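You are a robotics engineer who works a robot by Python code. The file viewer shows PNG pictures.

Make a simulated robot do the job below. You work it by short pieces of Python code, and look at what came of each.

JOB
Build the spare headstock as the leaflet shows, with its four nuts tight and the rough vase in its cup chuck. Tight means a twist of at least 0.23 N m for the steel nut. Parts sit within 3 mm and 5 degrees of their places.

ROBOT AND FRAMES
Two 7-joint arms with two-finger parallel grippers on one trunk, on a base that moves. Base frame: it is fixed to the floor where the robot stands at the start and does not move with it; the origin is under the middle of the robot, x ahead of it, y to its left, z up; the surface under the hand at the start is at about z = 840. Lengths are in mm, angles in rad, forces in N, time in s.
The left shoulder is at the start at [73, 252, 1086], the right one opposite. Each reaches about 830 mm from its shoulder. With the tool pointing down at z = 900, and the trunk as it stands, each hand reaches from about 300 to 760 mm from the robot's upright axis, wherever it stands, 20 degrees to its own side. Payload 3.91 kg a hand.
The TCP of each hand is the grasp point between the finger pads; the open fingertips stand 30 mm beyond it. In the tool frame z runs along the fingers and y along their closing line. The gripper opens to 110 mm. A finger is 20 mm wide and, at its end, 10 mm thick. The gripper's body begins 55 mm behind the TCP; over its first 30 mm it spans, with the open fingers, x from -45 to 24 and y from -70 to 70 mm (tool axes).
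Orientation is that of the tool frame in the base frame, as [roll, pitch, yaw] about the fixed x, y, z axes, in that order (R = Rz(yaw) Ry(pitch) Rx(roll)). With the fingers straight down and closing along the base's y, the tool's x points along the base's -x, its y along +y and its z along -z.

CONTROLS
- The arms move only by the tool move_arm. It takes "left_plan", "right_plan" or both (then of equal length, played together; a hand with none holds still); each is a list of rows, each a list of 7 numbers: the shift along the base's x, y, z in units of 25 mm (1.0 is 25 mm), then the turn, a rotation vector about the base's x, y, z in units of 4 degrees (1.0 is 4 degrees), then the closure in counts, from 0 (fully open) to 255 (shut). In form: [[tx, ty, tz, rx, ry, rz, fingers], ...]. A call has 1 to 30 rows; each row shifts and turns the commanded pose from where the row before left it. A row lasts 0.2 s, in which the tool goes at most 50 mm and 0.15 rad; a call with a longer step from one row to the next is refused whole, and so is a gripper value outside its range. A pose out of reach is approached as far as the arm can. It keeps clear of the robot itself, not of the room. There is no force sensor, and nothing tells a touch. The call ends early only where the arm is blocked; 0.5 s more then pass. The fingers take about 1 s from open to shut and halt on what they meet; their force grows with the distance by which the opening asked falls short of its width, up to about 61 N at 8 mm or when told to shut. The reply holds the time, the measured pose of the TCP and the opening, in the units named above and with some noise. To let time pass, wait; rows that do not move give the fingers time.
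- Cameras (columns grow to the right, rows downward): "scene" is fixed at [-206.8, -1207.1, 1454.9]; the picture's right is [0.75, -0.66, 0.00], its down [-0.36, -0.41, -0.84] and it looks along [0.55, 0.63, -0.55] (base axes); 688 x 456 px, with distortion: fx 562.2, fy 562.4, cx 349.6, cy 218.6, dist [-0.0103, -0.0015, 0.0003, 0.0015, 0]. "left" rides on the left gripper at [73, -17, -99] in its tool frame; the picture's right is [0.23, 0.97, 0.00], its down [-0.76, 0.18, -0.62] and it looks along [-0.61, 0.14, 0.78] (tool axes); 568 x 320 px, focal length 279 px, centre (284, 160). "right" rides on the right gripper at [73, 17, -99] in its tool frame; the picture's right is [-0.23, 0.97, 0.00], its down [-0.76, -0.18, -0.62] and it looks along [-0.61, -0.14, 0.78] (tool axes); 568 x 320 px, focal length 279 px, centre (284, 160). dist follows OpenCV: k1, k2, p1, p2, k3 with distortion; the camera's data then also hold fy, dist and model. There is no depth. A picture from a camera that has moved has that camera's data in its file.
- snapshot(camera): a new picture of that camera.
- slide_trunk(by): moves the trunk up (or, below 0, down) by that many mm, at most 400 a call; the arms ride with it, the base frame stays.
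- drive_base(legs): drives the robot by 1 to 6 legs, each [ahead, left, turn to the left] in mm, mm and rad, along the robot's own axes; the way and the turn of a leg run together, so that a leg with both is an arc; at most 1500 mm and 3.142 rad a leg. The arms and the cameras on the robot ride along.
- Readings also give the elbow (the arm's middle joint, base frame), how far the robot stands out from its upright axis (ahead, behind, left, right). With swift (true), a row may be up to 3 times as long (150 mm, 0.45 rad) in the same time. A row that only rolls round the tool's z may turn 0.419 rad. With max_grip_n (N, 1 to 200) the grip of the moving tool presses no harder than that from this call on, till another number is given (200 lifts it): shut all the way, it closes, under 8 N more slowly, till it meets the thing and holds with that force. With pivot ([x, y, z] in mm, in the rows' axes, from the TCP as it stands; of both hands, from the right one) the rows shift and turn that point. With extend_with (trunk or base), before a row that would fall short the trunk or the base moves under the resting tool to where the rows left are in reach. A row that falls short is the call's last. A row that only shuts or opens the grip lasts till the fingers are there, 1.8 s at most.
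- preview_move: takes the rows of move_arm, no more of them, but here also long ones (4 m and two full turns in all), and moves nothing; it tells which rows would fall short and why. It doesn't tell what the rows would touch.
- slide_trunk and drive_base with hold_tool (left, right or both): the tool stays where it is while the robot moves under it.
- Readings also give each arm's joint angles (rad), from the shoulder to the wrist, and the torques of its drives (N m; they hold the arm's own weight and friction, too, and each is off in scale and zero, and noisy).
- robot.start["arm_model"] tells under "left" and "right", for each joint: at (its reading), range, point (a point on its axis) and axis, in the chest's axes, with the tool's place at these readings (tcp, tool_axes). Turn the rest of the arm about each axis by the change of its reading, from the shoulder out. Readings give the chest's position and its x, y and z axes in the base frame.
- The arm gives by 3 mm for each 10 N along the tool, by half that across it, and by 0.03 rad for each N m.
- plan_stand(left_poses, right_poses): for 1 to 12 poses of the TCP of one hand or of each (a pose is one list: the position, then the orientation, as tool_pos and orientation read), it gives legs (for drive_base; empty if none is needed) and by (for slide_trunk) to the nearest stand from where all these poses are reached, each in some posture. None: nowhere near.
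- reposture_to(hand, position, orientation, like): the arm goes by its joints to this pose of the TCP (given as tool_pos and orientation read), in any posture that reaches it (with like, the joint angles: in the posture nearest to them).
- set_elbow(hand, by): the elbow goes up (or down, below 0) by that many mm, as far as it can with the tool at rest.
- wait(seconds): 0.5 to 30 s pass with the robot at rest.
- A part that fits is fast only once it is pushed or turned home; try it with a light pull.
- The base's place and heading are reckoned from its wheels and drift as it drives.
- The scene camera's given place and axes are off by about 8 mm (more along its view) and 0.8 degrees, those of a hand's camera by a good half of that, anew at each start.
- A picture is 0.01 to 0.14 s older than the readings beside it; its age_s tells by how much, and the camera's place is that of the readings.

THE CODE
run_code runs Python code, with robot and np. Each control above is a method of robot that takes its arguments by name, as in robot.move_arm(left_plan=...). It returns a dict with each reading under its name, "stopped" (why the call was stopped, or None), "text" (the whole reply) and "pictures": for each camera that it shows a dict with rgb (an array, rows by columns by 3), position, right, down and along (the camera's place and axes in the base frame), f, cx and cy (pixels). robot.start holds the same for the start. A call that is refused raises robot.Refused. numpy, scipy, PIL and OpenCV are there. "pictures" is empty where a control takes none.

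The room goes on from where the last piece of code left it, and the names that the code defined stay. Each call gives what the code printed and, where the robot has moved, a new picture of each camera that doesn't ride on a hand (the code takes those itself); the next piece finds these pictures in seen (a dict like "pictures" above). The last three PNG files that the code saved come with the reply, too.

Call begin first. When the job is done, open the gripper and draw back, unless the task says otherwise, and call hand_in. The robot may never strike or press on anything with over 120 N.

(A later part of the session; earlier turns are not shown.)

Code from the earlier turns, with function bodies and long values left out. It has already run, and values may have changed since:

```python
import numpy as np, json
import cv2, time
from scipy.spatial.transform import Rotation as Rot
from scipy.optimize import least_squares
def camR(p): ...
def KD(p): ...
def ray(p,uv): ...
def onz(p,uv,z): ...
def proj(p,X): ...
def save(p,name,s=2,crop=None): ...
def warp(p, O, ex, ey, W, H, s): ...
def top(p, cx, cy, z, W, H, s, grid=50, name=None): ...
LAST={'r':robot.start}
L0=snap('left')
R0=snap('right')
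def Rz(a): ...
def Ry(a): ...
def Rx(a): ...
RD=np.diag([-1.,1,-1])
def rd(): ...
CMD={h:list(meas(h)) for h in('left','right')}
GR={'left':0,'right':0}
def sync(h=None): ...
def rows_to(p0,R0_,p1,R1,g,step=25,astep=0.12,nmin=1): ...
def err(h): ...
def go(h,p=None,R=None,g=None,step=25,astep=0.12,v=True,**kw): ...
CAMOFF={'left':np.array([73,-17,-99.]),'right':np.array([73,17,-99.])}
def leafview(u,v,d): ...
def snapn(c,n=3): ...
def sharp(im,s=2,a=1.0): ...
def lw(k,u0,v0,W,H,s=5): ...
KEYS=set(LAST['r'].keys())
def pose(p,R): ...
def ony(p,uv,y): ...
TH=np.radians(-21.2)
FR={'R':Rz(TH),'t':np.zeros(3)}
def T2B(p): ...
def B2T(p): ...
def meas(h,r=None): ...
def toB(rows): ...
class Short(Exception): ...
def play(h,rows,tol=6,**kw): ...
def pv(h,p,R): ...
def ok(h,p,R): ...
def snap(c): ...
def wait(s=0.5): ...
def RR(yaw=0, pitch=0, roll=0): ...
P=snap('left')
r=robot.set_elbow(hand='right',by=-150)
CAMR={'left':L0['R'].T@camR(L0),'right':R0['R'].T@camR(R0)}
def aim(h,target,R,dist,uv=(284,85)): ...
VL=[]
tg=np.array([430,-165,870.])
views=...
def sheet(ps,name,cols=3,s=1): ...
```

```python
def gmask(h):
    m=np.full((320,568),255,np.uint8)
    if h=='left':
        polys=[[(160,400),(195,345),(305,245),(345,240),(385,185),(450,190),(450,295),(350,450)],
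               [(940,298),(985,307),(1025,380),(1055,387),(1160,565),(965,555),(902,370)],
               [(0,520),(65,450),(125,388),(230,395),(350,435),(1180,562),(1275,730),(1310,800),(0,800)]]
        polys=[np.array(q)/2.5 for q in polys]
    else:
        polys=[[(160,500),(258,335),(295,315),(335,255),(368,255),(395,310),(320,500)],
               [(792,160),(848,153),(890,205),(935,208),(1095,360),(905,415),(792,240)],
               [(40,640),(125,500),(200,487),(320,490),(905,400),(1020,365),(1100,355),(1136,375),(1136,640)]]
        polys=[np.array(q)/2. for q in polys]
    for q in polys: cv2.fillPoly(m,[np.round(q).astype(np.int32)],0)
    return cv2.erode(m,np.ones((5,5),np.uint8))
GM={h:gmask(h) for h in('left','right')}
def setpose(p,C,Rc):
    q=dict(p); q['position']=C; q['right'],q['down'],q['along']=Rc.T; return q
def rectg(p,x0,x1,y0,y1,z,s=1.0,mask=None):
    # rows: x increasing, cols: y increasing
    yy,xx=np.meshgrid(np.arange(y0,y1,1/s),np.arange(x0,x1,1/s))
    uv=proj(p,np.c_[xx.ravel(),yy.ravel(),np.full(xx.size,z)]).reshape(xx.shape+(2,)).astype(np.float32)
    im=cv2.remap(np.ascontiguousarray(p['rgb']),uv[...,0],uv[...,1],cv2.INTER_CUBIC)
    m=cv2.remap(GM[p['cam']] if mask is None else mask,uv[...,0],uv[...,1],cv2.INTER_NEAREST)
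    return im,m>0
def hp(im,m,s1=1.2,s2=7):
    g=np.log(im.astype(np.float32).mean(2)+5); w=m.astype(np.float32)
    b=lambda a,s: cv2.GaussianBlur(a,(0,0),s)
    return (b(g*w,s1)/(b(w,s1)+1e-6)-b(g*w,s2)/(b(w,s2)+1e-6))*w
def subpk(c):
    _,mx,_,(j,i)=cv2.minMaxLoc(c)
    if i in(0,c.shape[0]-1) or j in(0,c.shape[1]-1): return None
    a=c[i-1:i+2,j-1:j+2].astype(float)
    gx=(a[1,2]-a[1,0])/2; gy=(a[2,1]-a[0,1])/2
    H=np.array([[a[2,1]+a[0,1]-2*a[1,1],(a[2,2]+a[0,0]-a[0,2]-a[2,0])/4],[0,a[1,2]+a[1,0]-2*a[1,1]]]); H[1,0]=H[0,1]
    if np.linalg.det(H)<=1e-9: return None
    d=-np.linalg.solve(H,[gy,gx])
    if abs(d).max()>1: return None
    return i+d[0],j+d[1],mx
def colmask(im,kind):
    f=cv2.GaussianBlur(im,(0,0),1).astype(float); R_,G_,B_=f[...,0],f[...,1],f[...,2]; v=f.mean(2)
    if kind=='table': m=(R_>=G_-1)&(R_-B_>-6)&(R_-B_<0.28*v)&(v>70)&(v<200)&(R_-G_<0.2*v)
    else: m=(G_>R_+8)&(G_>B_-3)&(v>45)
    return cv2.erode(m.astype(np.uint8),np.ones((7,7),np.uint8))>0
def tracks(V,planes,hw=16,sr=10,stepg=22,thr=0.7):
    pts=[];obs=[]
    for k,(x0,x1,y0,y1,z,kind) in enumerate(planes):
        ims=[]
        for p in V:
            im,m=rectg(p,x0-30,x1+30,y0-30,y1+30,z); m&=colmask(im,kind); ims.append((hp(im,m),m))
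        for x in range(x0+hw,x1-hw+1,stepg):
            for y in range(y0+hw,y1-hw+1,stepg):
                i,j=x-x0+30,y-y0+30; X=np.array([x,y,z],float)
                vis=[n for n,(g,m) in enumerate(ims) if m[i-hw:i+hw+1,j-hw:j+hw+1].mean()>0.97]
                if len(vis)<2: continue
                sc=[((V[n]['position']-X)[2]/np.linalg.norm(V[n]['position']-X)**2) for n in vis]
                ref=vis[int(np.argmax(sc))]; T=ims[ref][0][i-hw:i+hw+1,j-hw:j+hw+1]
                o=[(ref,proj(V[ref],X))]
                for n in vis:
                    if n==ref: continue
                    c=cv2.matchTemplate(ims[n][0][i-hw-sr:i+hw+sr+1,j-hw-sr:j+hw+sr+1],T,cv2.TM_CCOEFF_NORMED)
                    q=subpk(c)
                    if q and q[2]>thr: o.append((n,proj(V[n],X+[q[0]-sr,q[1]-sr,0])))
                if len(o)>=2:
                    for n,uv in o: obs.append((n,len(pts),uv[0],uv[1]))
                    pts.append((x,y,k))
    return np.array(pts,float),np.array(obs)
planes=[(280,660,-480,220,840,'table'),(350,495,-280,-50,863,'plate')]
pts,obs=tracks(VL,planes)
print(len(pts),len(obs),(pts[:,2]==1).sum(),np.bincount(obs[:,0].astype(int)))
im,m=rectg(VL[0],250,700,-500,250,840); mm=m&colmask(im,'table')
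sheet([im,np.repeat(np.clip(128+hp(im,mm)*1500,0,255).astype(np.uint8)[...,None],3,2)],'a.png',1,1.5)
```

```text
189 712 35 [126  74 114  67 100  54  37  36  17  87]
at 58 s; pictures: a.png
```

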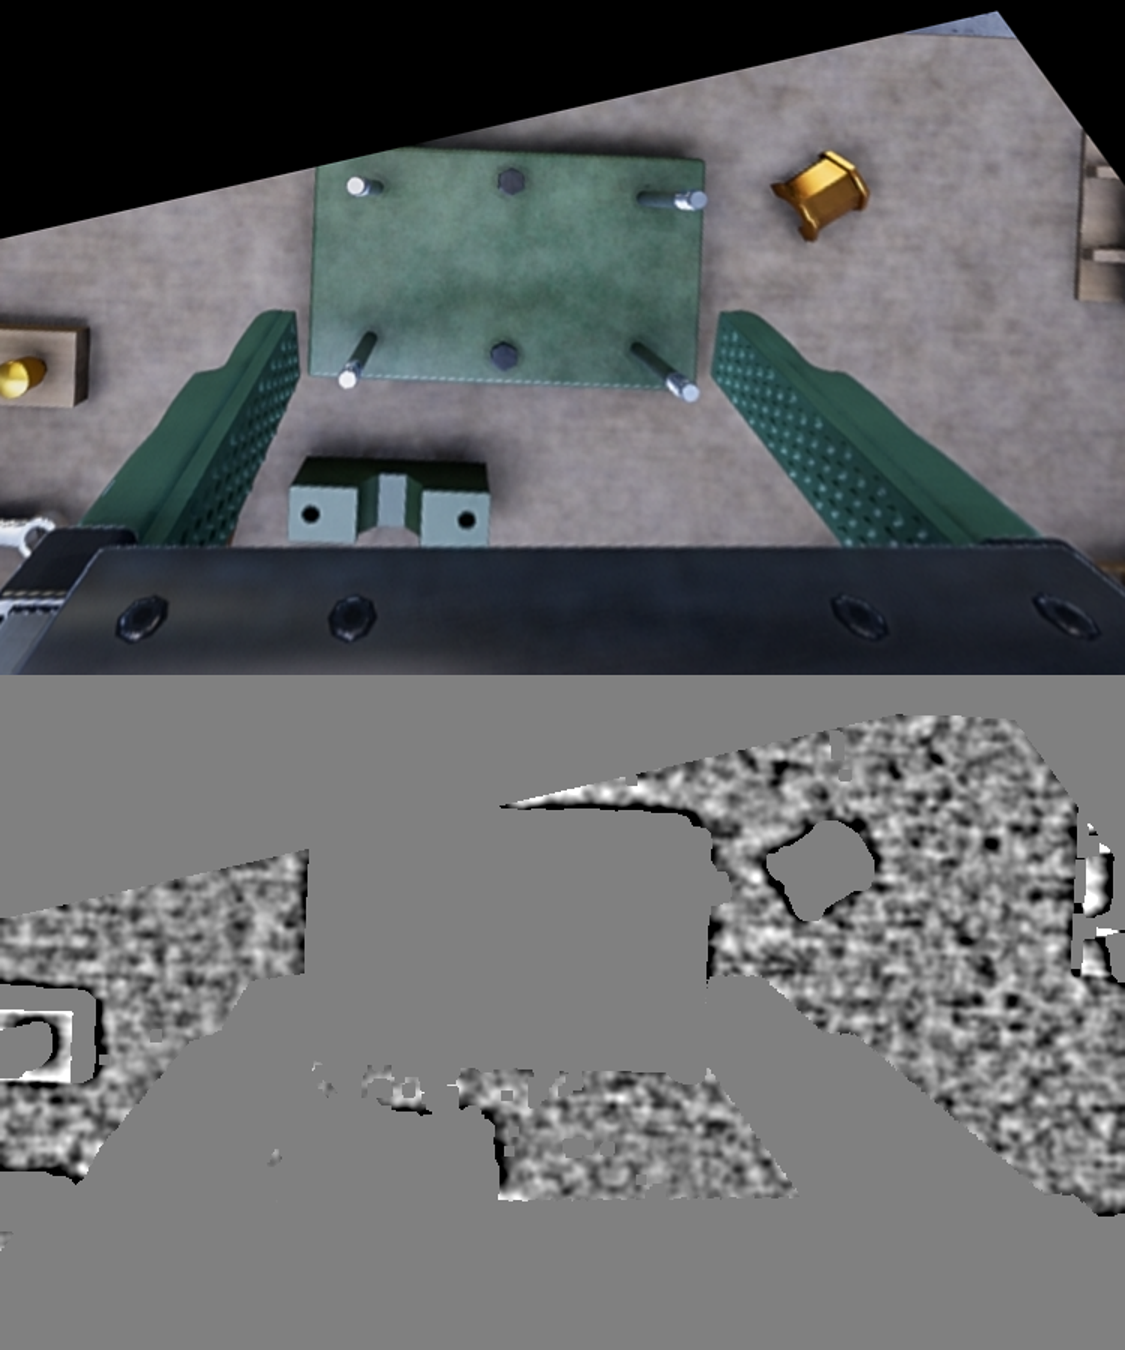

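```python
from scipy.sparse import lil_matrix
NOMP={'left':np.array([73.4,-17.1,-98.6]),'right':np.array([73.4,17.1,-98.6])}
def tool_from_cam(p):
    h=p['cam']; p=p.get('raw',p); R=camR(p)@CAMR[h].T; return p['position']-R@NOMP[h],R
def src(p,kind):
    if kind=='cam': return tool_from_cam(p)
    if kind=='read': return p['tcp'],p['R']
    if kind=='cmd': return p['cmd']
def rv(v): return Rot.from_rotvec(v).as_matrix()
def BA(V,pts,obs,zs,kind='cam',sp=0.7,sa=0.15,spx=0.25,fixf=True,m0=None):
    nV=len(V); nP=len(pts); cams=sorted(set(p['cam'] for p in V)); nz=len(zs)
    T=[src(p,kind) for p in V]
    o0=7*len(cams); o1=o0+nz; o2=o1+6*nV
    x0=np.r_[np.zeros(o0),zs,np.zeros(6*nV),pts[:,:2].ravel()]
    vi=obs[:,0].astype(int); pi=obs[:,1].astype(int); pk=pts[:,2].astype(int)
    def poses(x):
        out=[]
        for n,p in enumerate(V):
            h=p['cam']; m=x[7*cams.index(h):7*cams.index(h)+7]; d=x[o1+6*n:o1+6*n+6]
            R=rv(np.radians(d[3:]))@T[n][1]; t=T[n][0]+d[:3]
            out.append((t+R@(NOMP[h]+m[:3]),R@CAMR[h]@rv(np.radians(m[3:6])),279.3+m[6],t,R))
        return out
    def f(x):
        ps=poses(x); C=np.array([q[0] for q in ps]); Rc=np.array([q[1] for q in ps]); F=np.array([q[2] for q in ps])
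        X=np.c_[x[o2:].reshape(-1,2),x[o0:o1][pk]]
        c=np.einsum('ni,nij->nj',X[pi]-C[vi],Rc[vi])
        r=(c[:,:2]/c[:,2:]*F[vi,None]+[284,160]-obs[:,2:4])/spx
        r=r/np.sqrt(np.sqrt(1+(r**2).sum(1,keepdims=True)/2))
        pr=(x[o1:o2].reshape(-1,6)/np.array([sp]*3+[sa]*3)).ravel()
        pm=(x[:o0].reshape(-1,7)/np.array([5,5,5,.6,.6,.6,0.01 if fixf else 5])).ravel()
        return np.r_[r.ravel(),pr,pm]
    S=lil_matrix((2*len(obs)+6*nV+o0,len(x0)),dtype=int)
    for k in range(len(obs)):
        S[2*k:2*k+2,:o1]=1; S[2*k:2*k+2,o1+6*vi[k]:o1+6*vi[k]+6]=1; S[2*k:2*k+2,o2+2*pi[k]:o2+2*pi[k]+2]=1
    for k in range(6*nV): S[2*len(obs)+k,o1+k]=1
    for k in range(o0): S[2*len(obs)+6*nV+k,k]=1
    from scipy.optimize._numdiff import approx_derivative, group_columns
    S=S.tocsr(); grp=group_columns(S); x=x0.copy()
    for it in range(25):
        r=f(x); J=approx_derivative(f,x,method='2-point',abs_step=1e-4,sparsity=(S,grp))
        H=(J.T@J).toarray(); dx=-np.linalg.solve(H+1e-6*np.eye(len(x)),J.T@r); x+=dx
        if abs(dx[:o2]).max()<2e-3: break
    r=f(x); cov=np.sqrt(np.diag(np.linalg.inv(H)))
    print(kind,'it',it,'cost',(r**2).sum().round(1),'px med',(np.median(abs(r[:2*len(obs)]))*spx).round(3),'prior cost',(r[2*len(obs):]**2).sum().round(1))
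    print(' mount',x[:o0],'+-',cov[:o0]); print(' z',x[o0:o1],cov[o0:o1]); d=x[o1:o2].reshape(-1,6); print(' rms delta',np.sqrt((d**2).mean(0)))
    return {'mount':{h:x[7*i:7*i+7] for i,h in enumerate(cams)},'z':x[o0:o1],'d':d,'poses':poses(x),'X':x[o2:].reshape(-1,2)}
t0=time.time()
for kind in('cam','read','cmd'):
    B=BA(VL,pts,obs,[840,863],kind); print(B['d'])
print(time.time()-t0)
```

```text
cam it 14 cost 188.0 px med 0.042 prior cost 13.4
 mount [ 2.66   1.194 -5.203 -0.378  0.389 -0.054  0.   ] +- [1.145 0.638 2.705 0.081 0.147 0.254 0.01 ]
 z [841.474 871.306] [1.725 1.637]
 rms delta [0.425 0.236 0.386 0.054 0.054 0.04 ]
[[-0.556 -0.241  0.277 -0.052 -0.049  0.035]
 [ 0.318 -0.248 -0.134  0.016 -0.039 -0.053]
 [ 0.453 -0.085  0.531 -0.005  0.029 -0.013]
 [-0.653  0.099  0.288  0.036  0.085 -0.006]
 [-0.293 -0.174 -0.33   0.029  0.063  0.022]
 [-0.055  0.182  0.064  0.051  0.001 -0.044]
 [ 0.01  -0.081  0.473  0.055 -0.067 -0.026]
 [-0.282 -0.136 -0.496 -0.081  0.053  0.026]
 [ 0.609  0.148  0.003  0.093 -0.074  0.089]
 [ 0.472  0.559 -0.671  0.056 -0.026  0.009]]
read it 21 cost 194.0 px med 0.043 prior cost 18.9
 mount [ 3.233  1.581 -4.14  -0.456  0.394 -0.054  0.   ] +- [1.148 0.64  2.704 0.081 0.146 0.253 0.01 ]
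 z [837.223 867.196] [1.729 1.64 ]
 rms delta [0.44  0.287 0.577 0.055 0.042 0.069]
[[-0.638  0.564 -0.496 -0.02   0.039 -0.026]
 [-0.345 -0.072  0.127 -0.014  0.047 -0.001]
 [ 0.137  0.143 -0.095 -0.076  0.012 -0.118]
 [ 0.044  0.129 -0.707  0.138 -0.007  0.022]
 [ 0.57  -0.081 -0.404 -0.035 -0.06   0.085]
 [-0.251 -0.289  0.128  0.008 -0.002 -0.067]
 [-0.161  0.038  0.038  0.022 -0.028 -0.03 ]
 [ 0.177 -0.138 -0.329 -0.029 -0.056 -0.008]
 [-0.397  0.263  0.26   0.032  0.037  0.1  ]
 [ 0.888 -0.535  1.484 -0.036 -0.068  0.096]]
cmd it 17 cost 215.4 px med 0.042 prior cost 36.7
 mount [ 4.259  1.303 -7.8   -0.45   0.325  0.132  0.   ] +- [1.15  0.643 2.707 0.081 0.147 0.254 0.01 ]
 z [840.425 870.654] [1.728 1.64 ]
 rms delta [0.492 0.664 0.508 0.104 0.099 0.097]
[[-0.685 -0.955 -0.486 -0.123 -0.082 -0.052]
 [ 1.01  -0.615  0.158  0.004  0.073 -0.01 ]
 [ 0.347 -0.283  0.747  0.127 -0.132 -0.073]
 [-0.15  -0.436 -0.278  0.149 -0.059  0.138]
 [ 0.554  1.564 -0.54  -0.084  0.064 -0.204]
 [-0.253  0.152  0.503  0.145  0.099 -0.021]
 [-0.3   -0.045  0.041  0.102 -0.199  0.061]
 [-0.512  0.324  0.572  0.099  0.068  0.1  ]
 [-0.168 -0.173  0.174 -0.031  0.002  0.094]
 [ 0.182  0.491 -0.884 -0.074  0.087 -0.054]]
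2.946927070617676
at 58 s; pictures: none, as the robot has not moved
```

```python
def views(h,lst,store,zmin=1020):
    for tg,yaw,pi,ro,d in lst:
        R=RR(yaw,pi,ro); p=aim(h,tg,R,d)
        o=pv(h,p,R)
        if o.startswith('every') and p[2]>zmin:
            go(h,p,R,v=False,step=40,astep=0.14); wait(); store.append(snap(h)); print(len(store)-1,tg,yaw,pi,ro,p)
        else: print('skip',tg,yaw,pi,ro,p,o[:150])
n0=len(VL)
views('left',[((520,0,840),0,-15,-30,400),((520,0,840),-60,25,0,480),((560,0,840),0,15,0,400),((520,30,840),0,-40,0,340),((520,30,840),20,-10,30,420),
 ((520,30,840),90,-15,0,330),((480,100,840),130,-10,0,330),((480,100,840),90,20,0,430),
 ((420,280,840),30,-15,0,330),((420,300,840),0,-20,0,300),((560,250,840),0,-15,0,380),((680,200,840),0,0,0,380),((800,150,840),0,10,0,440),((800,-50,840),-20,10,0,440)],VL)
sheet(VL[n0:],'a.png')
```

```text
10 (520, 0, 840) 0 -15 -30 [ 502.696  117.462 1094.498]
skip (520, 0, 840) -60 25 0 [ 373.763  201.012 1101.084] left hand would fall short: row 6 (row 6: joint 6, 7 at its end (1 is at the shoulder); short by 18.0 mm and 0.157 rad; another posture of the arm rea
11 (560, 0, 840) 0 15 0 [ 410.933  -18.949 1077.247]
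skip (520, 30, 840) 0 -40 0 [ 611.357   16.444 1041.045] left hand would fall short: row 4 (row 4: joint 3, 6 at its end (1 is at the shoulder); short by 32.0 mm and 0.157 rad; no clear posture reaches the l
skip (520, 30, 840) 20 -10 30 [ 530.179 -137.636 1089.466] left hand would fall short: row 4 (row 4: the arm would meet the robot's body; short by 20.0 mm and 0.105 rad; no clear posture reaches the last pose 
12 (520, 30, 840) 90 -15 0 [ 532.658   29.216 1050.955]
13 (480, 100, 840) 130 -10 0 [ 502.017   93.453 1050.084]
14 (480, 100, 840) 90 20 0 [ 501.645  -89.55  1085.208]
15 (420, 280, 840) 30 -15 0 [ 425.65   268.646 1050.955]
16 (420, 300, 840) 0 -20 0 [ 439.162  290.038 1020.383]
17 (560, 250, 840) 0 -15 0 [ 552.296  232.849 1100.27 ]
18 (680, 200, 840) 0 0 0 [ 605.195  182.849 1089.407]
19 (800, 150, 840) 0 10 0 [ 650.487  127.456 1122.752]
20 (800, -50, 840) -20 10 0 [ 651.793  -20.048 1122.752]
at 81 s; pictures: scene, a.png
```

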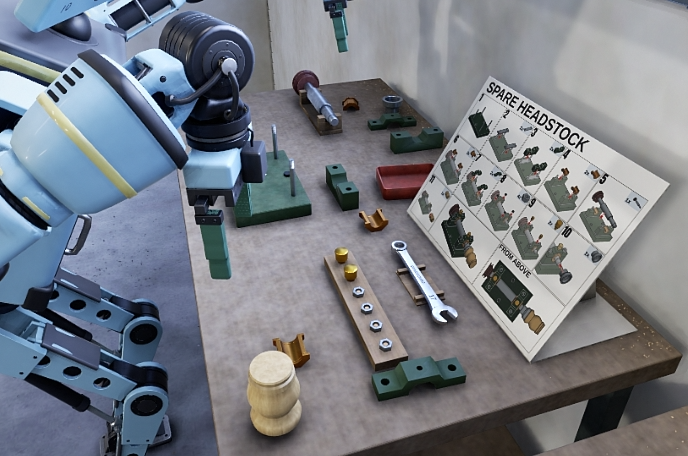

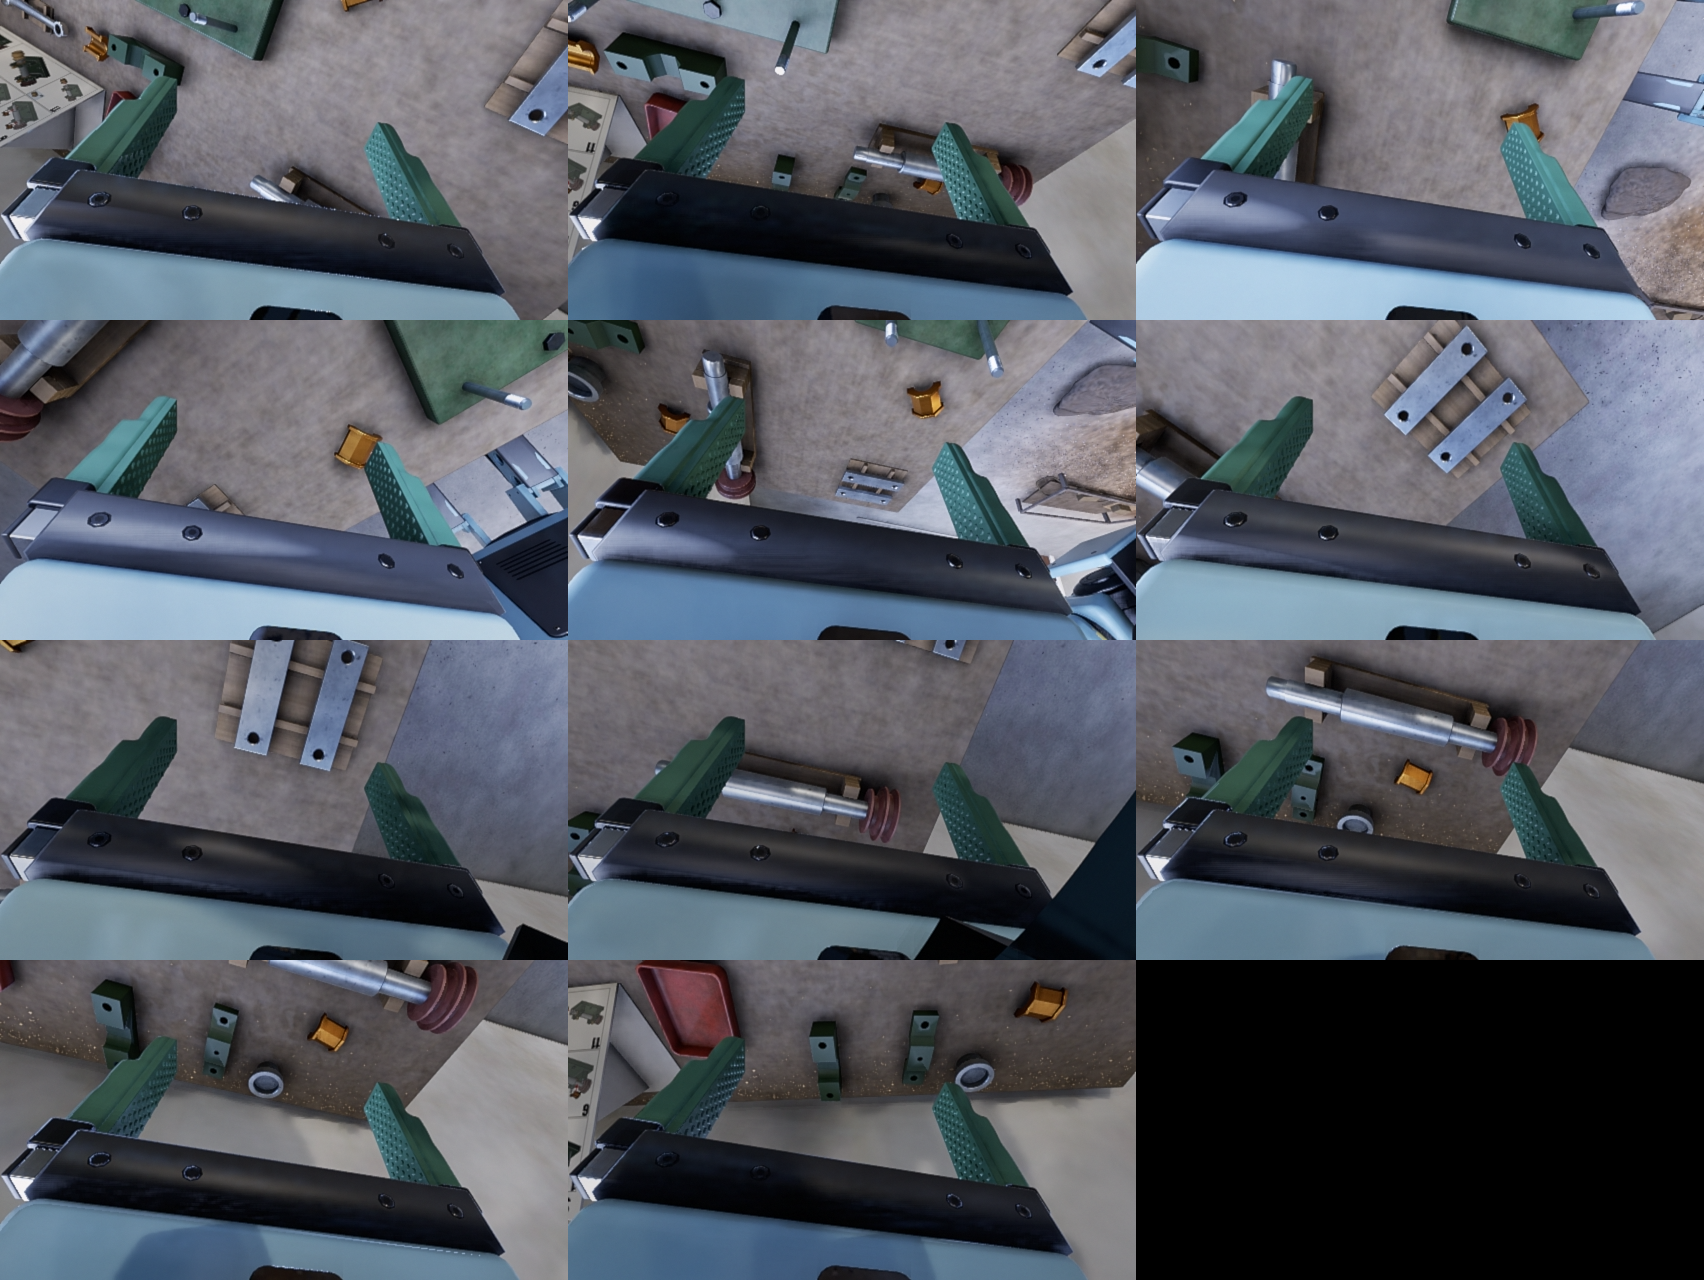

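```python
go('left',[480,220,1100],RR(),step=40)
AM=robot.start['arm_model']
def chest(r=None):
    r=r or LAST['r']; A=np.array(r['chest axes']).T; U,_,Vt=np.linalg.svd(A)
    return B2T(r['chest position']),FR['R'].T@(U@Vt)
def fk(h,q,ch=None,full=False):
    m=AM[h]; R=np.eye(3); t=np.zeros(3); P_=[];A_=[]
    for i in range(7):
        a=np.array(m['axis'][i]); a/=np.linalg.norm(a); c=np.array(m['point'][i])
        P_.append(R@c+t); A_.append(R@a)
        Ri=rv(a*(q[i]-m['at'][i])); t=t+R@(c-Ri@c); R=R@Ri
    cp,cR=ch or chest()
    p=cR@(R@np.array(m['tcp'])+t)+cp; Rt=cR@R@np.array(m['tool_axes']).T
    if full: return p,Rt,np.array(P_)@cR.T+cp,np.array(A_)@cR.T
    return p,Rt
def jq(h): return np.array(LAST['r'][h+'_joint angles'])
for h in('left','right'): print(jq(h),fk(h,jq(h))[0],meas(h)[0])
def ik(h,p,R,q0,w=0.02,ch=None):
    rg=np.array(AM[h]['range']); ch=ch or chest(); mid=rg.mean(1); half=(rg[:,1]-rg[:,0])/2
    def f(q):
        a,b=fk(h,q,ch); return np.r_[(a-p)/2,Rot.from_matrix(b@R.T).as_rotvec()*100,((q-mid)/half)**3*1.0,w*(q-q0)]
    s=least_squares(f,np.clip(q0,rg[:,0]+.01,rg[:,1]-.01),bounds=(rg[:,0],rg[:,1]))
    return s.x,np.linalg.norm(s.fun[:6])
rng=np.random.default_rng(0)
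def postures(h,p,R,n=14):
    rg=np.array(AM[h]['range']); out=[]
    for i in range(n):
        q,e_=ik(h,np.array(p,float),R,rng.uniform(rg[:,0],rg[:,1]),w=0.001)
        if e_<0.5 and all(abs(q-o).max()>0.2 for o in out): out.append(q)
    for q in out: print('  ',q.round(2),'elbow',fk(h,q,full=True)[2][3].round())
    return out
for h,p in(('left',[430,-80,950]),('right',[430,-240,950]),('right',[430,-400,1080])):
    print(h,p); postures(h,p,RR())
```

```text
left at [ 481.662  219.109 1099.9  ] err [ 1.7 -0.9 -0.1] [-0.2  0.  -0.5] gap 110.1
[ 2.756  1.019 -1.822  1.7   -1.196  1.829 -2.457] [ 482.008  218.865 1100.873] [ 481.662  219.109 1099.9  ]
[ 1.494  1.819 -0.421  1.963  1.944 -2.007  0.702] [ 295.837 -654.558 1099.886] [ 296.614 -654.104 1100.3  ]
left [430, -80, 950]
   [ 2.3   0.42 -1.62  1.94  1.74 -1.54  1.52] elbow [ 384.  225. 1145.]
   [ 2.32  0.42 -1.64  1.94 -1.38  1.52 -1.63] elbow [ 383.  225. 1151.]
right [430, -240, 950]
   [ 2.29  0.57 -1.61  2.02  1.74 -1.55  1.44] elbow [ 361. -541. 1140.]
   [ 2.31  0.57 -1.64  2.02 -1.4   1.54 -1.7 ] elbow [ 360. -541. 1145.]
right [430, -400, 1080]
   [-0.13  2.25  1.02  1.97  2.13 -1.56  0.92] elbow [ 223. -629. 1257.]
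   [ 2.52  0.96 -1.5   1.97  1.96 -1.85  1.07] elbow [ 264. -642. 1174.]
   [-0.12  2.26  1.01  1.97 -1.01  1.55 -2.23] elbow [ 222. -628. 1259.]
   [ 2.52  0.96 -1.5   1.97 -1.18  1.85 -2.08] elbow [ 264. -642. 1175.]
at 83 s; pictures: scene
```

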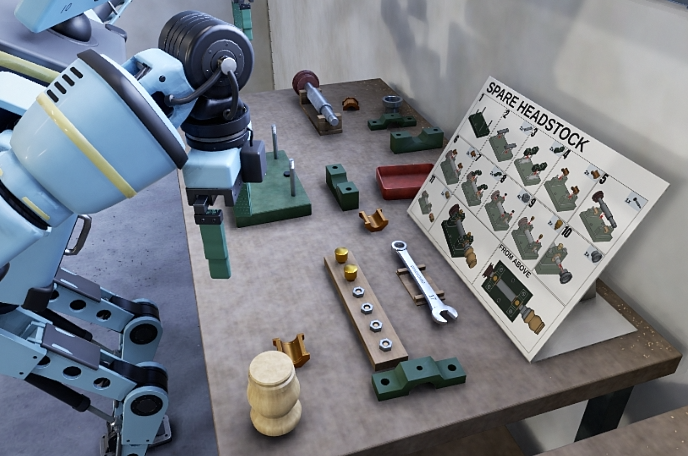

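```python
def repost(h,p,R,like):
    Rb=FR['R']@R
    r=robot.reposture_to(hand=h,position=[float(x) for x in T2B(p)],orientation=[float(x) for x in Rot.from_matrix(Rb).as_euler('xyz')],like=[float(x) for x in like])
    LAST['r']=r; sync(h); print('repost',r['stopped'],meas(h)[0],jq(h))
    if not r['stopped']: CMD[h]=[np.array(p,float),R.copy()]
    return r
repost('right',[430,-400,1100],RR(),[2.52,0.96,-1.5,1.97,1.96,-1.85,1.07])
VR=[]
views('right',[((430,-165,870),0,-15,0,360),((430,-165,870),0,0,0,330),((430,-165,870),35,-10,0,330),((430,-165,870),70,-10,0,330),((430,-165,870),90,10,0,380),((430,-165,870),-35,-10,0,330),((430,-165,870),-70,-15,0,330),((430,-165,870),0,-15,20,380),
((500,-350,840),0,-15,30,400),((520,-350,840),0,15,0,400),((480,-380,840),-90,-15,0,330),((450,-400,840),-130,-10,0,330),((450,-450,840),-90,20,0,430),((450,-450,840),0,-20,0,330),
((500,-600,840),0,-10,0,350),((420,-680,840),-20,-15,0,400),((600,-380,840),0,0,0,330)],VR)
sheet(VR,'a.png')
```

```text
repost None [ 430.456 -400.758 1100.2  ] [ 2.478  0.939 -1.401  1.934  1.969 -1.923  1.084]
0 (430, -165, 870) 0 -15 0 [ 424.704 -149.913 1110.517]
1 (430, -165, 870) 0 0 0 [ 374.331 -152.587 1073.455]
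2 (430, -165, 870) 35 -10 0 [ 406.912 -166.013 1080.031]
3 (430, -165, 870) 70 -10 0 [ 411.669 -179.072 1080.031]
4 (430, -165, 870) 90 10 0 [ 413.13  -282.309 1102.443]
5 (430, -165, 870) -35 -10 0 [ 421.152 -143.651 1080.031]
6 (430, -165, 870) -70 -15 0 [ 441.284 -159.708 1080.931]
7 (430, -165, 870) 0 -15 20 [ 419.519 -234.407 1121.294]
8 (500, -350, 840) 0 -15 30 [ 482.263 -467.653 1094.343]
9 (520, -350, 840) 0 15 0 [ 370.602 -331.348 1077.022]
10 (480, -380, 840) -90 -15 0 [ 492.413 -378.886 1050.931]
skip (450, -400, 840) -130 -10 0 [ 472.039 -393.046 1050.031] right hand would fall short: row 3 (row 3: joint 1, 7 at its end (1 is at the shoulder); short by 3.0 mm and 0.087 rad; another posture of the arm rea
11 (450, -450, 840) -90 20 0 [ 471.326 -260.117 1084.936]
12 (450, -450, 840) 0 -20 0 [ 467.275 -437.587 1050.225]
13 (500, -600, 840) 0 -10 0 [ 476.01  -585.804 1069.437]
skip (420, -680, 840) -20 -15 0 [ 416.163 -658.754 1119.966] right hand would fall short: row 2 (row 2: joint 1, 6 at its end (1 is at the shoulder); short by 49.0 mm and 0.157 rad; another posture of the arm re
14 (600, -380, 840) 0 0 0 [ 544.331 -367.587 1043.455]
at 121 s; pictures: scene, a.png
```

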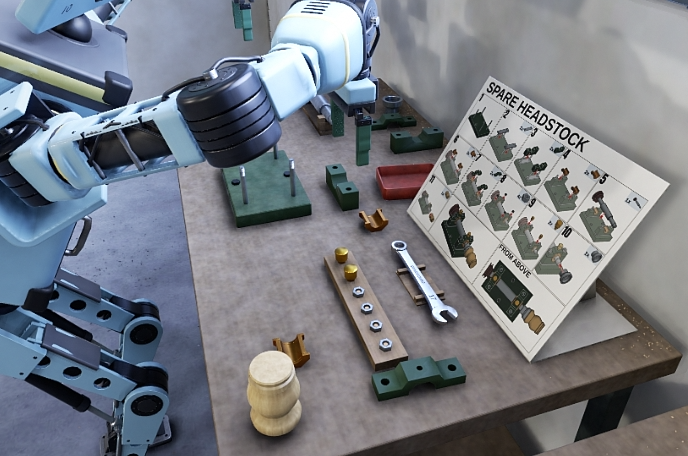

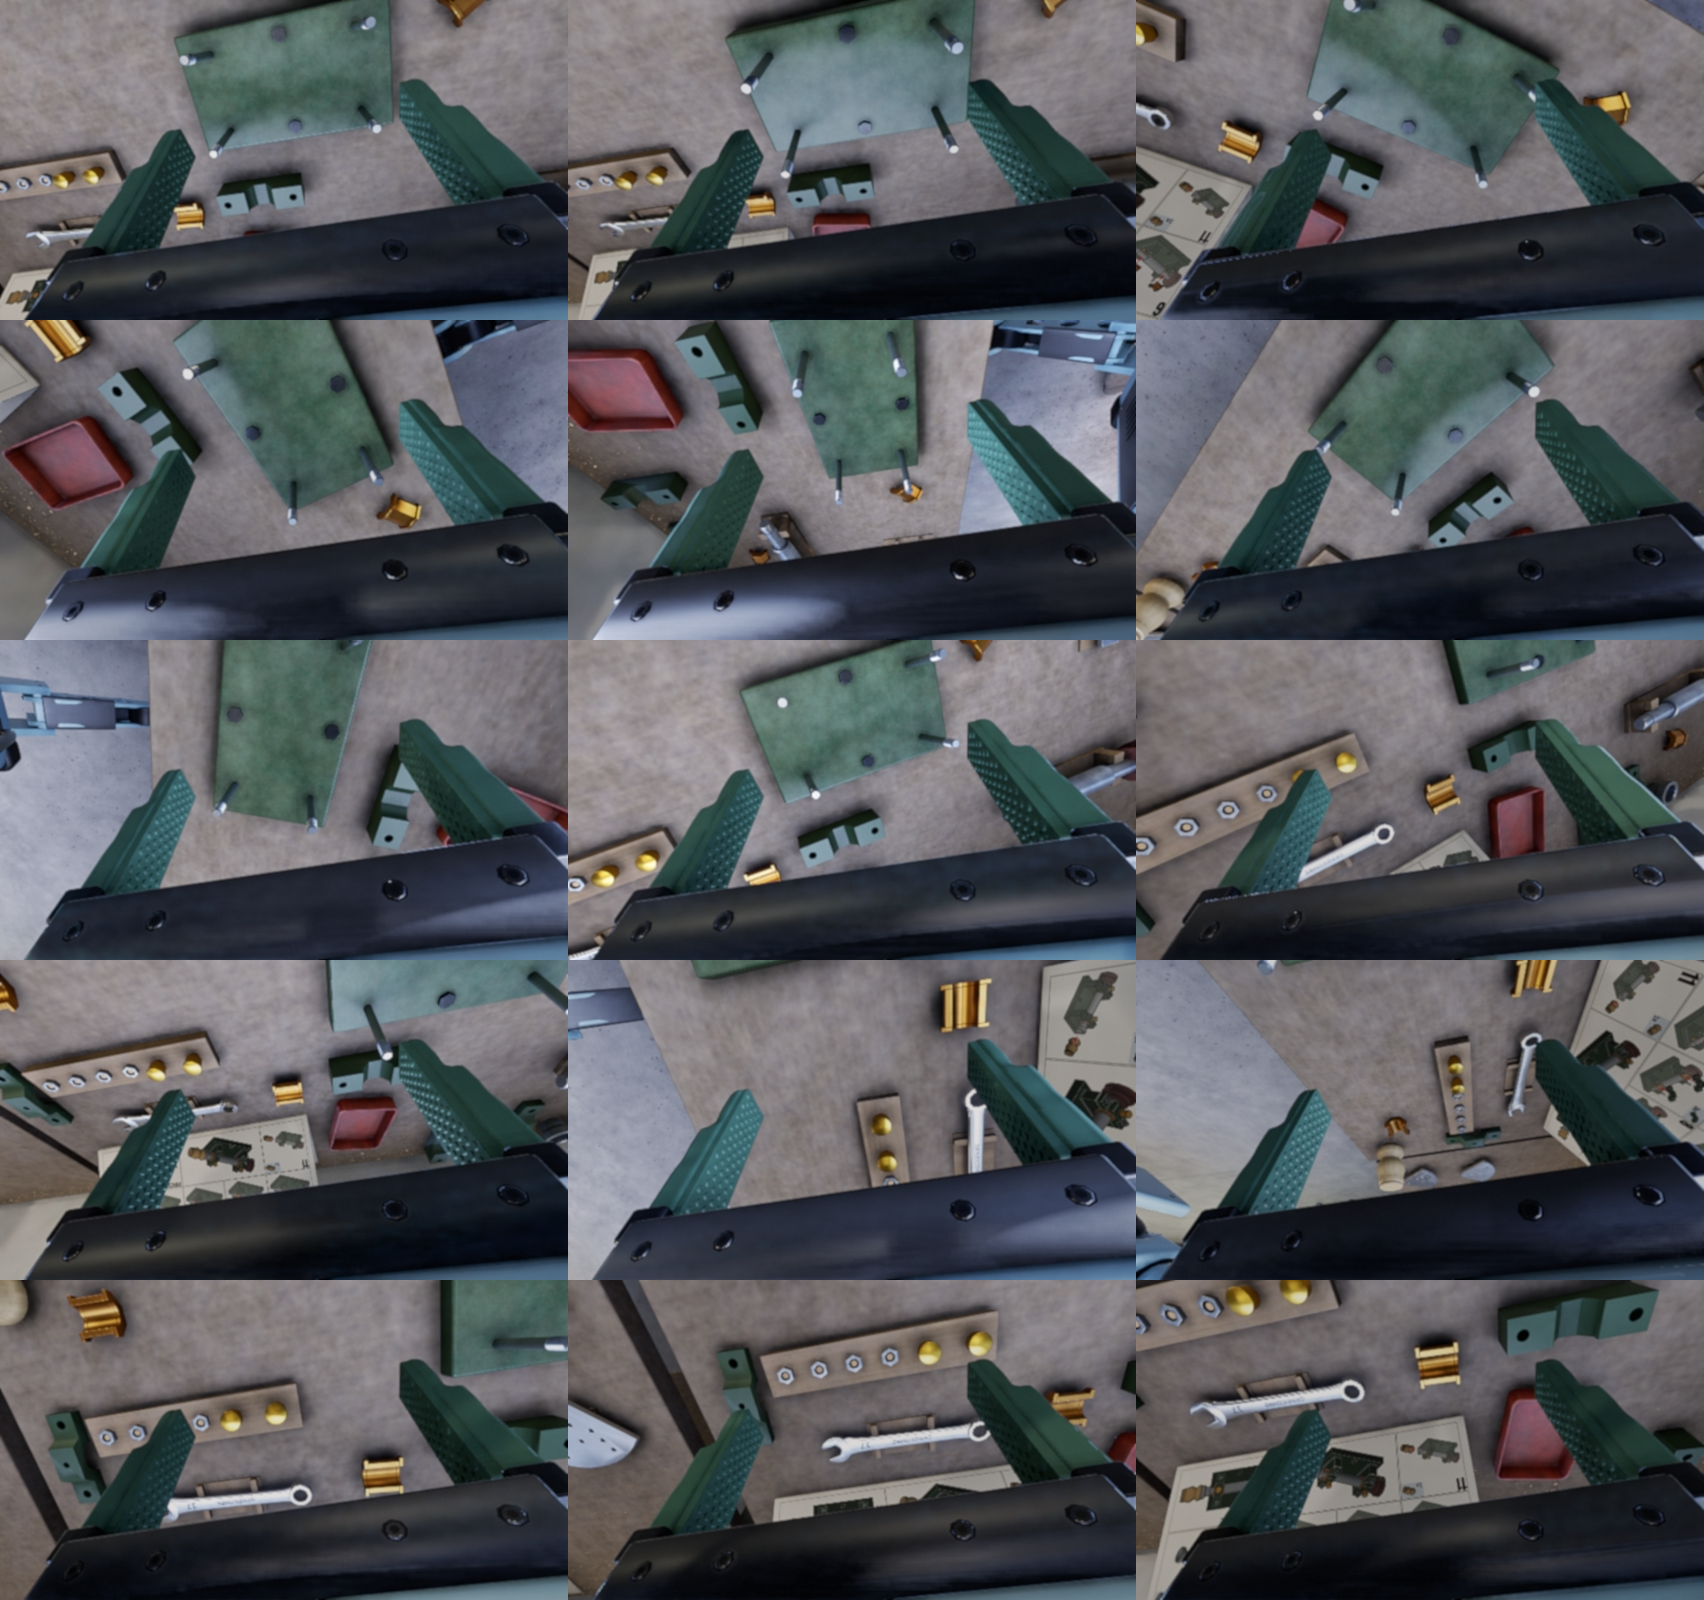

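```python
views('right',[((400,-640,840),-60,-10,0,360),((400,-700,840),-90,0,0,380),((380,-560,840),-90,-15,0,350)],VR)
go('right',[450,-480,1080],RR(),step=40)
VA=VL+VR
MOUNT={'left':np.array([2.66,1.2,-5.2,-.378,.389,-.054]),'right':np.zeros(6)}
def cal(p):
    raw=p.get('raw',p); h=p['cam']; t,R=tool_from_cam(raw); m=MOUNT[h]
    q=setpose(raw,t+R@(NOMP[h]+m[:3]),R@CAMR[h]@rv(np.radians(m[3:6]))); q['raw']=raw; q['t']=t; q['Rt']=R
    return q
planes=[(280,900,-800,420,841,'table'),(350,495,-280,-50,871,'plate')]
t0=time.time()
pts,obs=tracks([cal(p) for p in VA],planes,sr=10,stepg=30)
print(len(pts),len(obs),np.bincount(obs[:,0].astype(int)),time.time()-t0)
B=BA(VA,pts,obs,[841,871],'cam',sp=0.5,sa=0.08,spx=0.15)
print(time.time()-t0)
```

```text
15 (400, -640, 840) -60 -10 0 [ 399.947 -609.734 1079.141]
16 (400, -700, 840) -90 0 0 [ 416.87  -624.836 1089.282]
17 (380, -560, 840) -90 -15 0 [ 394.196 -556.098 1070.655]
right at [ 450.335 -481.322 1080.1  ] err [ 0.3 -1.3  0.1] [-0.1 -0.1 -0. ] gap 110.1
297 1868 [ 86  63  72  48  83  31  18  26  14  51  47  51  46  50  92  15  18  42  14  10   9  88  59  50  36  94  55  40 103  78  48  53  91  46  30  28  27  25  31] 25.91074013710022
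cam it 24 cost 27354.1 px med 0.128 prior cost 204.6
 mount [  6.347  -1.238 -15.154  -0.476   0.851   0.421  -0.001   0.251  -1.38    2.975   0.009  -0.094   0.038   0.001] +- [0.262 0.228 0.433 0.043 0.031 0.03  0.01  0.177 0.168 0.413 0.026 0.027 0.028 0.01 ]
 z [840.618 870.56 ] [0.392 0.407]
 rms delta [0.606 0.596 0.435 0.054 0.054 0.045]
29.594433784484863
at 130 s; pictures: scene
```

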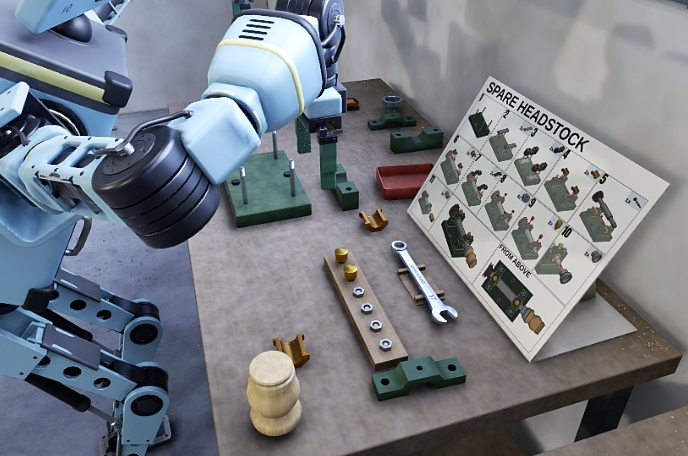

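```python
def resid(V,B,pts,obs):
    vi=obs[:,0].astype(int); pi=obs[:,1].astype(int)
    ps=B['poses']; C=np.array([q[0] for q in ps]); Rc=np.array([q[1] for q in ps]); F=np.array([q[2] for q in ps])
    X=np.c_[B['X'],B['z'][pts[:,2].astype(int)]]
    c=np.einsum('ni,nij->nj',X[pi]-C[vi],Rc[vi])
    return c[:,:2]/c[:,2:]*F[vi,None]+[284,160]-obs[:,2:4]
def compact(pts,obs):
    cnt=np.bincount(obs[:,1].astype(int),minlength=len(pts)); keep=cnt>=2; idx=np.cumsum(keep)-1
    o=obs[keep[obs[:,1].astype(int)]].copy(); o[:,1]=idx[o[:,1].astype(int)]; return pts[keep],o
def RBA(V,pts,obs,ths=(2,0.8,0.45),**kw):
    pts,obs=compact(pts,obs)
    for th in ths:
        B=BA(V,pts,obs,[841,871],'cam',**kw); e=np.linalg.norm(resid(V,B,pts,obs),axis=1)
        pts,obs=compact(pts,obs[e<th]); print('  kept',len(obs),'of',len(e))
    return BA(V,pts,obs,[841,871],'cam',**kw),pts,obs
nL=len(VL)
oL=obs[obs[:,0]<nL]; oR=obs[obs[:,0]>=nL].copy(); oR[:,0]-=nL
BL,pL,oL=RBA(VL,pts,oL,sp=0.5,sa=0.08,spx=0.15,fixf=False)
print(BL['d'])
BR,pR,oR=RBA(VR,pts,oR,sp=0.5,sa=0.08,spx=0.15,fixf=False)
print(BR['d'])
```

```text
cam it 24 cost 34177.2 px med 0.496 prior cost 68.3
 mount [  2.726   2.207 -11.318  -0.33    0.593   0.37   -5.367] +- [0.684 0.382 0.97  0.068 0.052 0.045 0.678]
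 z [838.881 869.296] [0.638 0.927]
 rms delta [0.45  0.364 0.356 0.05  0.048 0.04 ]
  kept 224 of 845
cam it 24 cost 1159.0 px med 0.077 prior cost 41.5
 mount [  4.85    1.83  -11.703  -0.273   0.244   0.12    0.301] +- [0.79  0.575 1.153 0.076 0.089 0.08  0.811]
 z [840.729 871.422] [0.759 0.938]
 rms delta [0.363 0.226 0.297 0.036 0.034 0.033]
  kept 160 of 224
cam it 24 cost 826.4 px med 0.12 prior cost 42.3
 mount [  4.94    1.518 -11.636  -0.387   0.325   0.052   0.066] +- [1.04  0.743 1.35  0.099 0.113 0.098 1.078]
 z [840.48  871.619] [0.845 1.014]
 rms delta [0.376 0.249 0.262 0.038 0.039 0.028]
  kept 69 of 160
cam it 24 cost 65.5 px med 0.037 prior cost 25.5
 mount [  4.697   0.91  -10.216  -0.405   0.381   0.044  -0.75 ] +- [1.426 1.025 1.731 0.152 0.15  0.148 1.381]
 z [841.407 871.856] [1.128 1.257]
 rms delta [0.298 0.146 0.147 0.03  0.028 0.031]
[[-0.314 -0.203  0.381 -0.088  0.016  0.059]
 [ 0.071  0.019  0.149 -0.005 -0.023 -0.004]
 [ 0.367 -0.21  -0.158  0.02  -0.021 -0.049]
 [-0.471  0.058  0.022  0.022  0.044 -0.081]
 [-0.405 -0.033 -0.014 -0.004  0.052  0.007]
 [ 0.     0.     0.     0.     0.     0.   ]
 [ 0.     0.     0.     0.     0.     0.   ]
 [-0.312 -0.277 -0.095 -0.03   0.025  0.025]
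 [ 0.732  0.313  0.023  0.03  -0.065  0.021]
 [ 0.337  0.336 -0.472  0.082 -0.026  0.046]
 [ 0.     0.     0.     0.     0.     0.   ]
 [ 0.145  0.146  0.022  0.014 -0.018  0.035]
 [ 0.434  0.014 -0.101  0.    -0.028  0.006]
 [ 0.     0.     0.     0.     0.     0.   ]
 [-0.434 -0.014  0.058  0.002  0.038  0.017]
 [ 0.     0.     0.     0.     0.     0.   ]
 [ 0.     0.     0.     0.     0.     0.   ]
 [ 0.     0.     0.     0.     0.     0.   ]
 [-0.011 -0.134  0.056 -0.021  0.001 -0.016]
 [-0.268 -0.129  0.037 -0.026  0.037 -0.043]
 [ 0.135  0.119  0.094  0.006 -0.031  0.017]]
cam it 24 cost 1838.1 px med 0.054 prior cost 87.2
 mount [ 0.763 -0.923  1.82  -0.007 -0.096  0.049  0.292] +- [0.254 0.193 0.61  0.027 0.033 0.039 0.205]
 z [840.732 870.615] [0.545 0.552]
 rms delta [0.654 0.558 0.456 0.046 0.048 0.048]
  kept 928 of 947
cam it 24 cost 1278.3 px med 0.053 prior cost 86.7
 mount [ 0.825 -0.903  1.742 -0.009 -0.096  0.049  0.362] +- [0.253 0.193 0.61  0.027 0.033 0.039 0.205]
 z [840.76  870.632] [0.545 0.552]
 rms delta [0.654 0.557 0.452 0.046 0.047 0.049]
  kept 886 of 928
cam it 24 cost 811.0 px med 0.049 prior cost 85.2
 mount [ 0.955 -0.853  1.568 -0.012 -0.098  0.048  0.491] +- [0.254 0.193 0.611 0.027 0.033 0.039 0.205]
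 z [840.816 870.635] [0.545 0.553]
 rms delta [0.649 0.551 0.43  0.047 0.048 0.05 ]
  kept 849 of 886
cam it 24 cost 587.2 px med 0.048 prior cost 85.9
 mount [ 0.978 -0.832  1.567 -0.019 -0.099  0.045  0.495] +- [0.255 0.193 0.612 0.027 0.033 0.039 0.207]
 z [840.801 870.619] [0.546 0.553]
 rms delta [0.655 0.548 0.422 0.05  0.046 0.051]
[[-0.349 -0.002  0.149 -0.031 -0.031 -0.063]
 [-1.204 -0.21   0.66   0.029  0.032 -0.065]
 [ 0.981  0.511  0.172  0.03  -0.029  0.042]
 [ 0.163  0.121  0.605  0.05  -0.018  0.087]
 [ 1.254 -0.036  0.162  0.025 -0.062  0.059]
 [ 0.151 -0.279 -0.157 -0.037 -0.003 -0.038]
 [-0.161 -0.72  -0.721  0.024  0.017  0.022]
 [ 0.343  0.103  0.477  0.019 -0.01   0.08 ]
 [-0.483  1.188  0.773  0.058  0.012  0.016]
 [-0.726  0.65   0.192  0.044  0.057 -0.037]
 [ 0.572  0.709 -0.277  0.04  -0.098 -0.074]
 [-0.316 -0.12  -0.027 -0.026 -0.051  0.023]
 [ 0.875 -0.651 -0.247 -0.145 -0.043 -0.051]
 [-0.879  0.645 -0.009 -0.039  0.063 -0.004]
 [-0.502 -0.406 -0.409 -0.005  0.06  -0.035]
 [-0.143 -0.463 -0.416 -0.059  0.019  0.069]
 [-0.142 -0.031 -0.339  0.002  0.044 -0.025]
 [ 0.635 -0.947 -0.567 -0.054 -0.065  0.028]]
at 130 s; pictures: none, as the robot has not moved
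```

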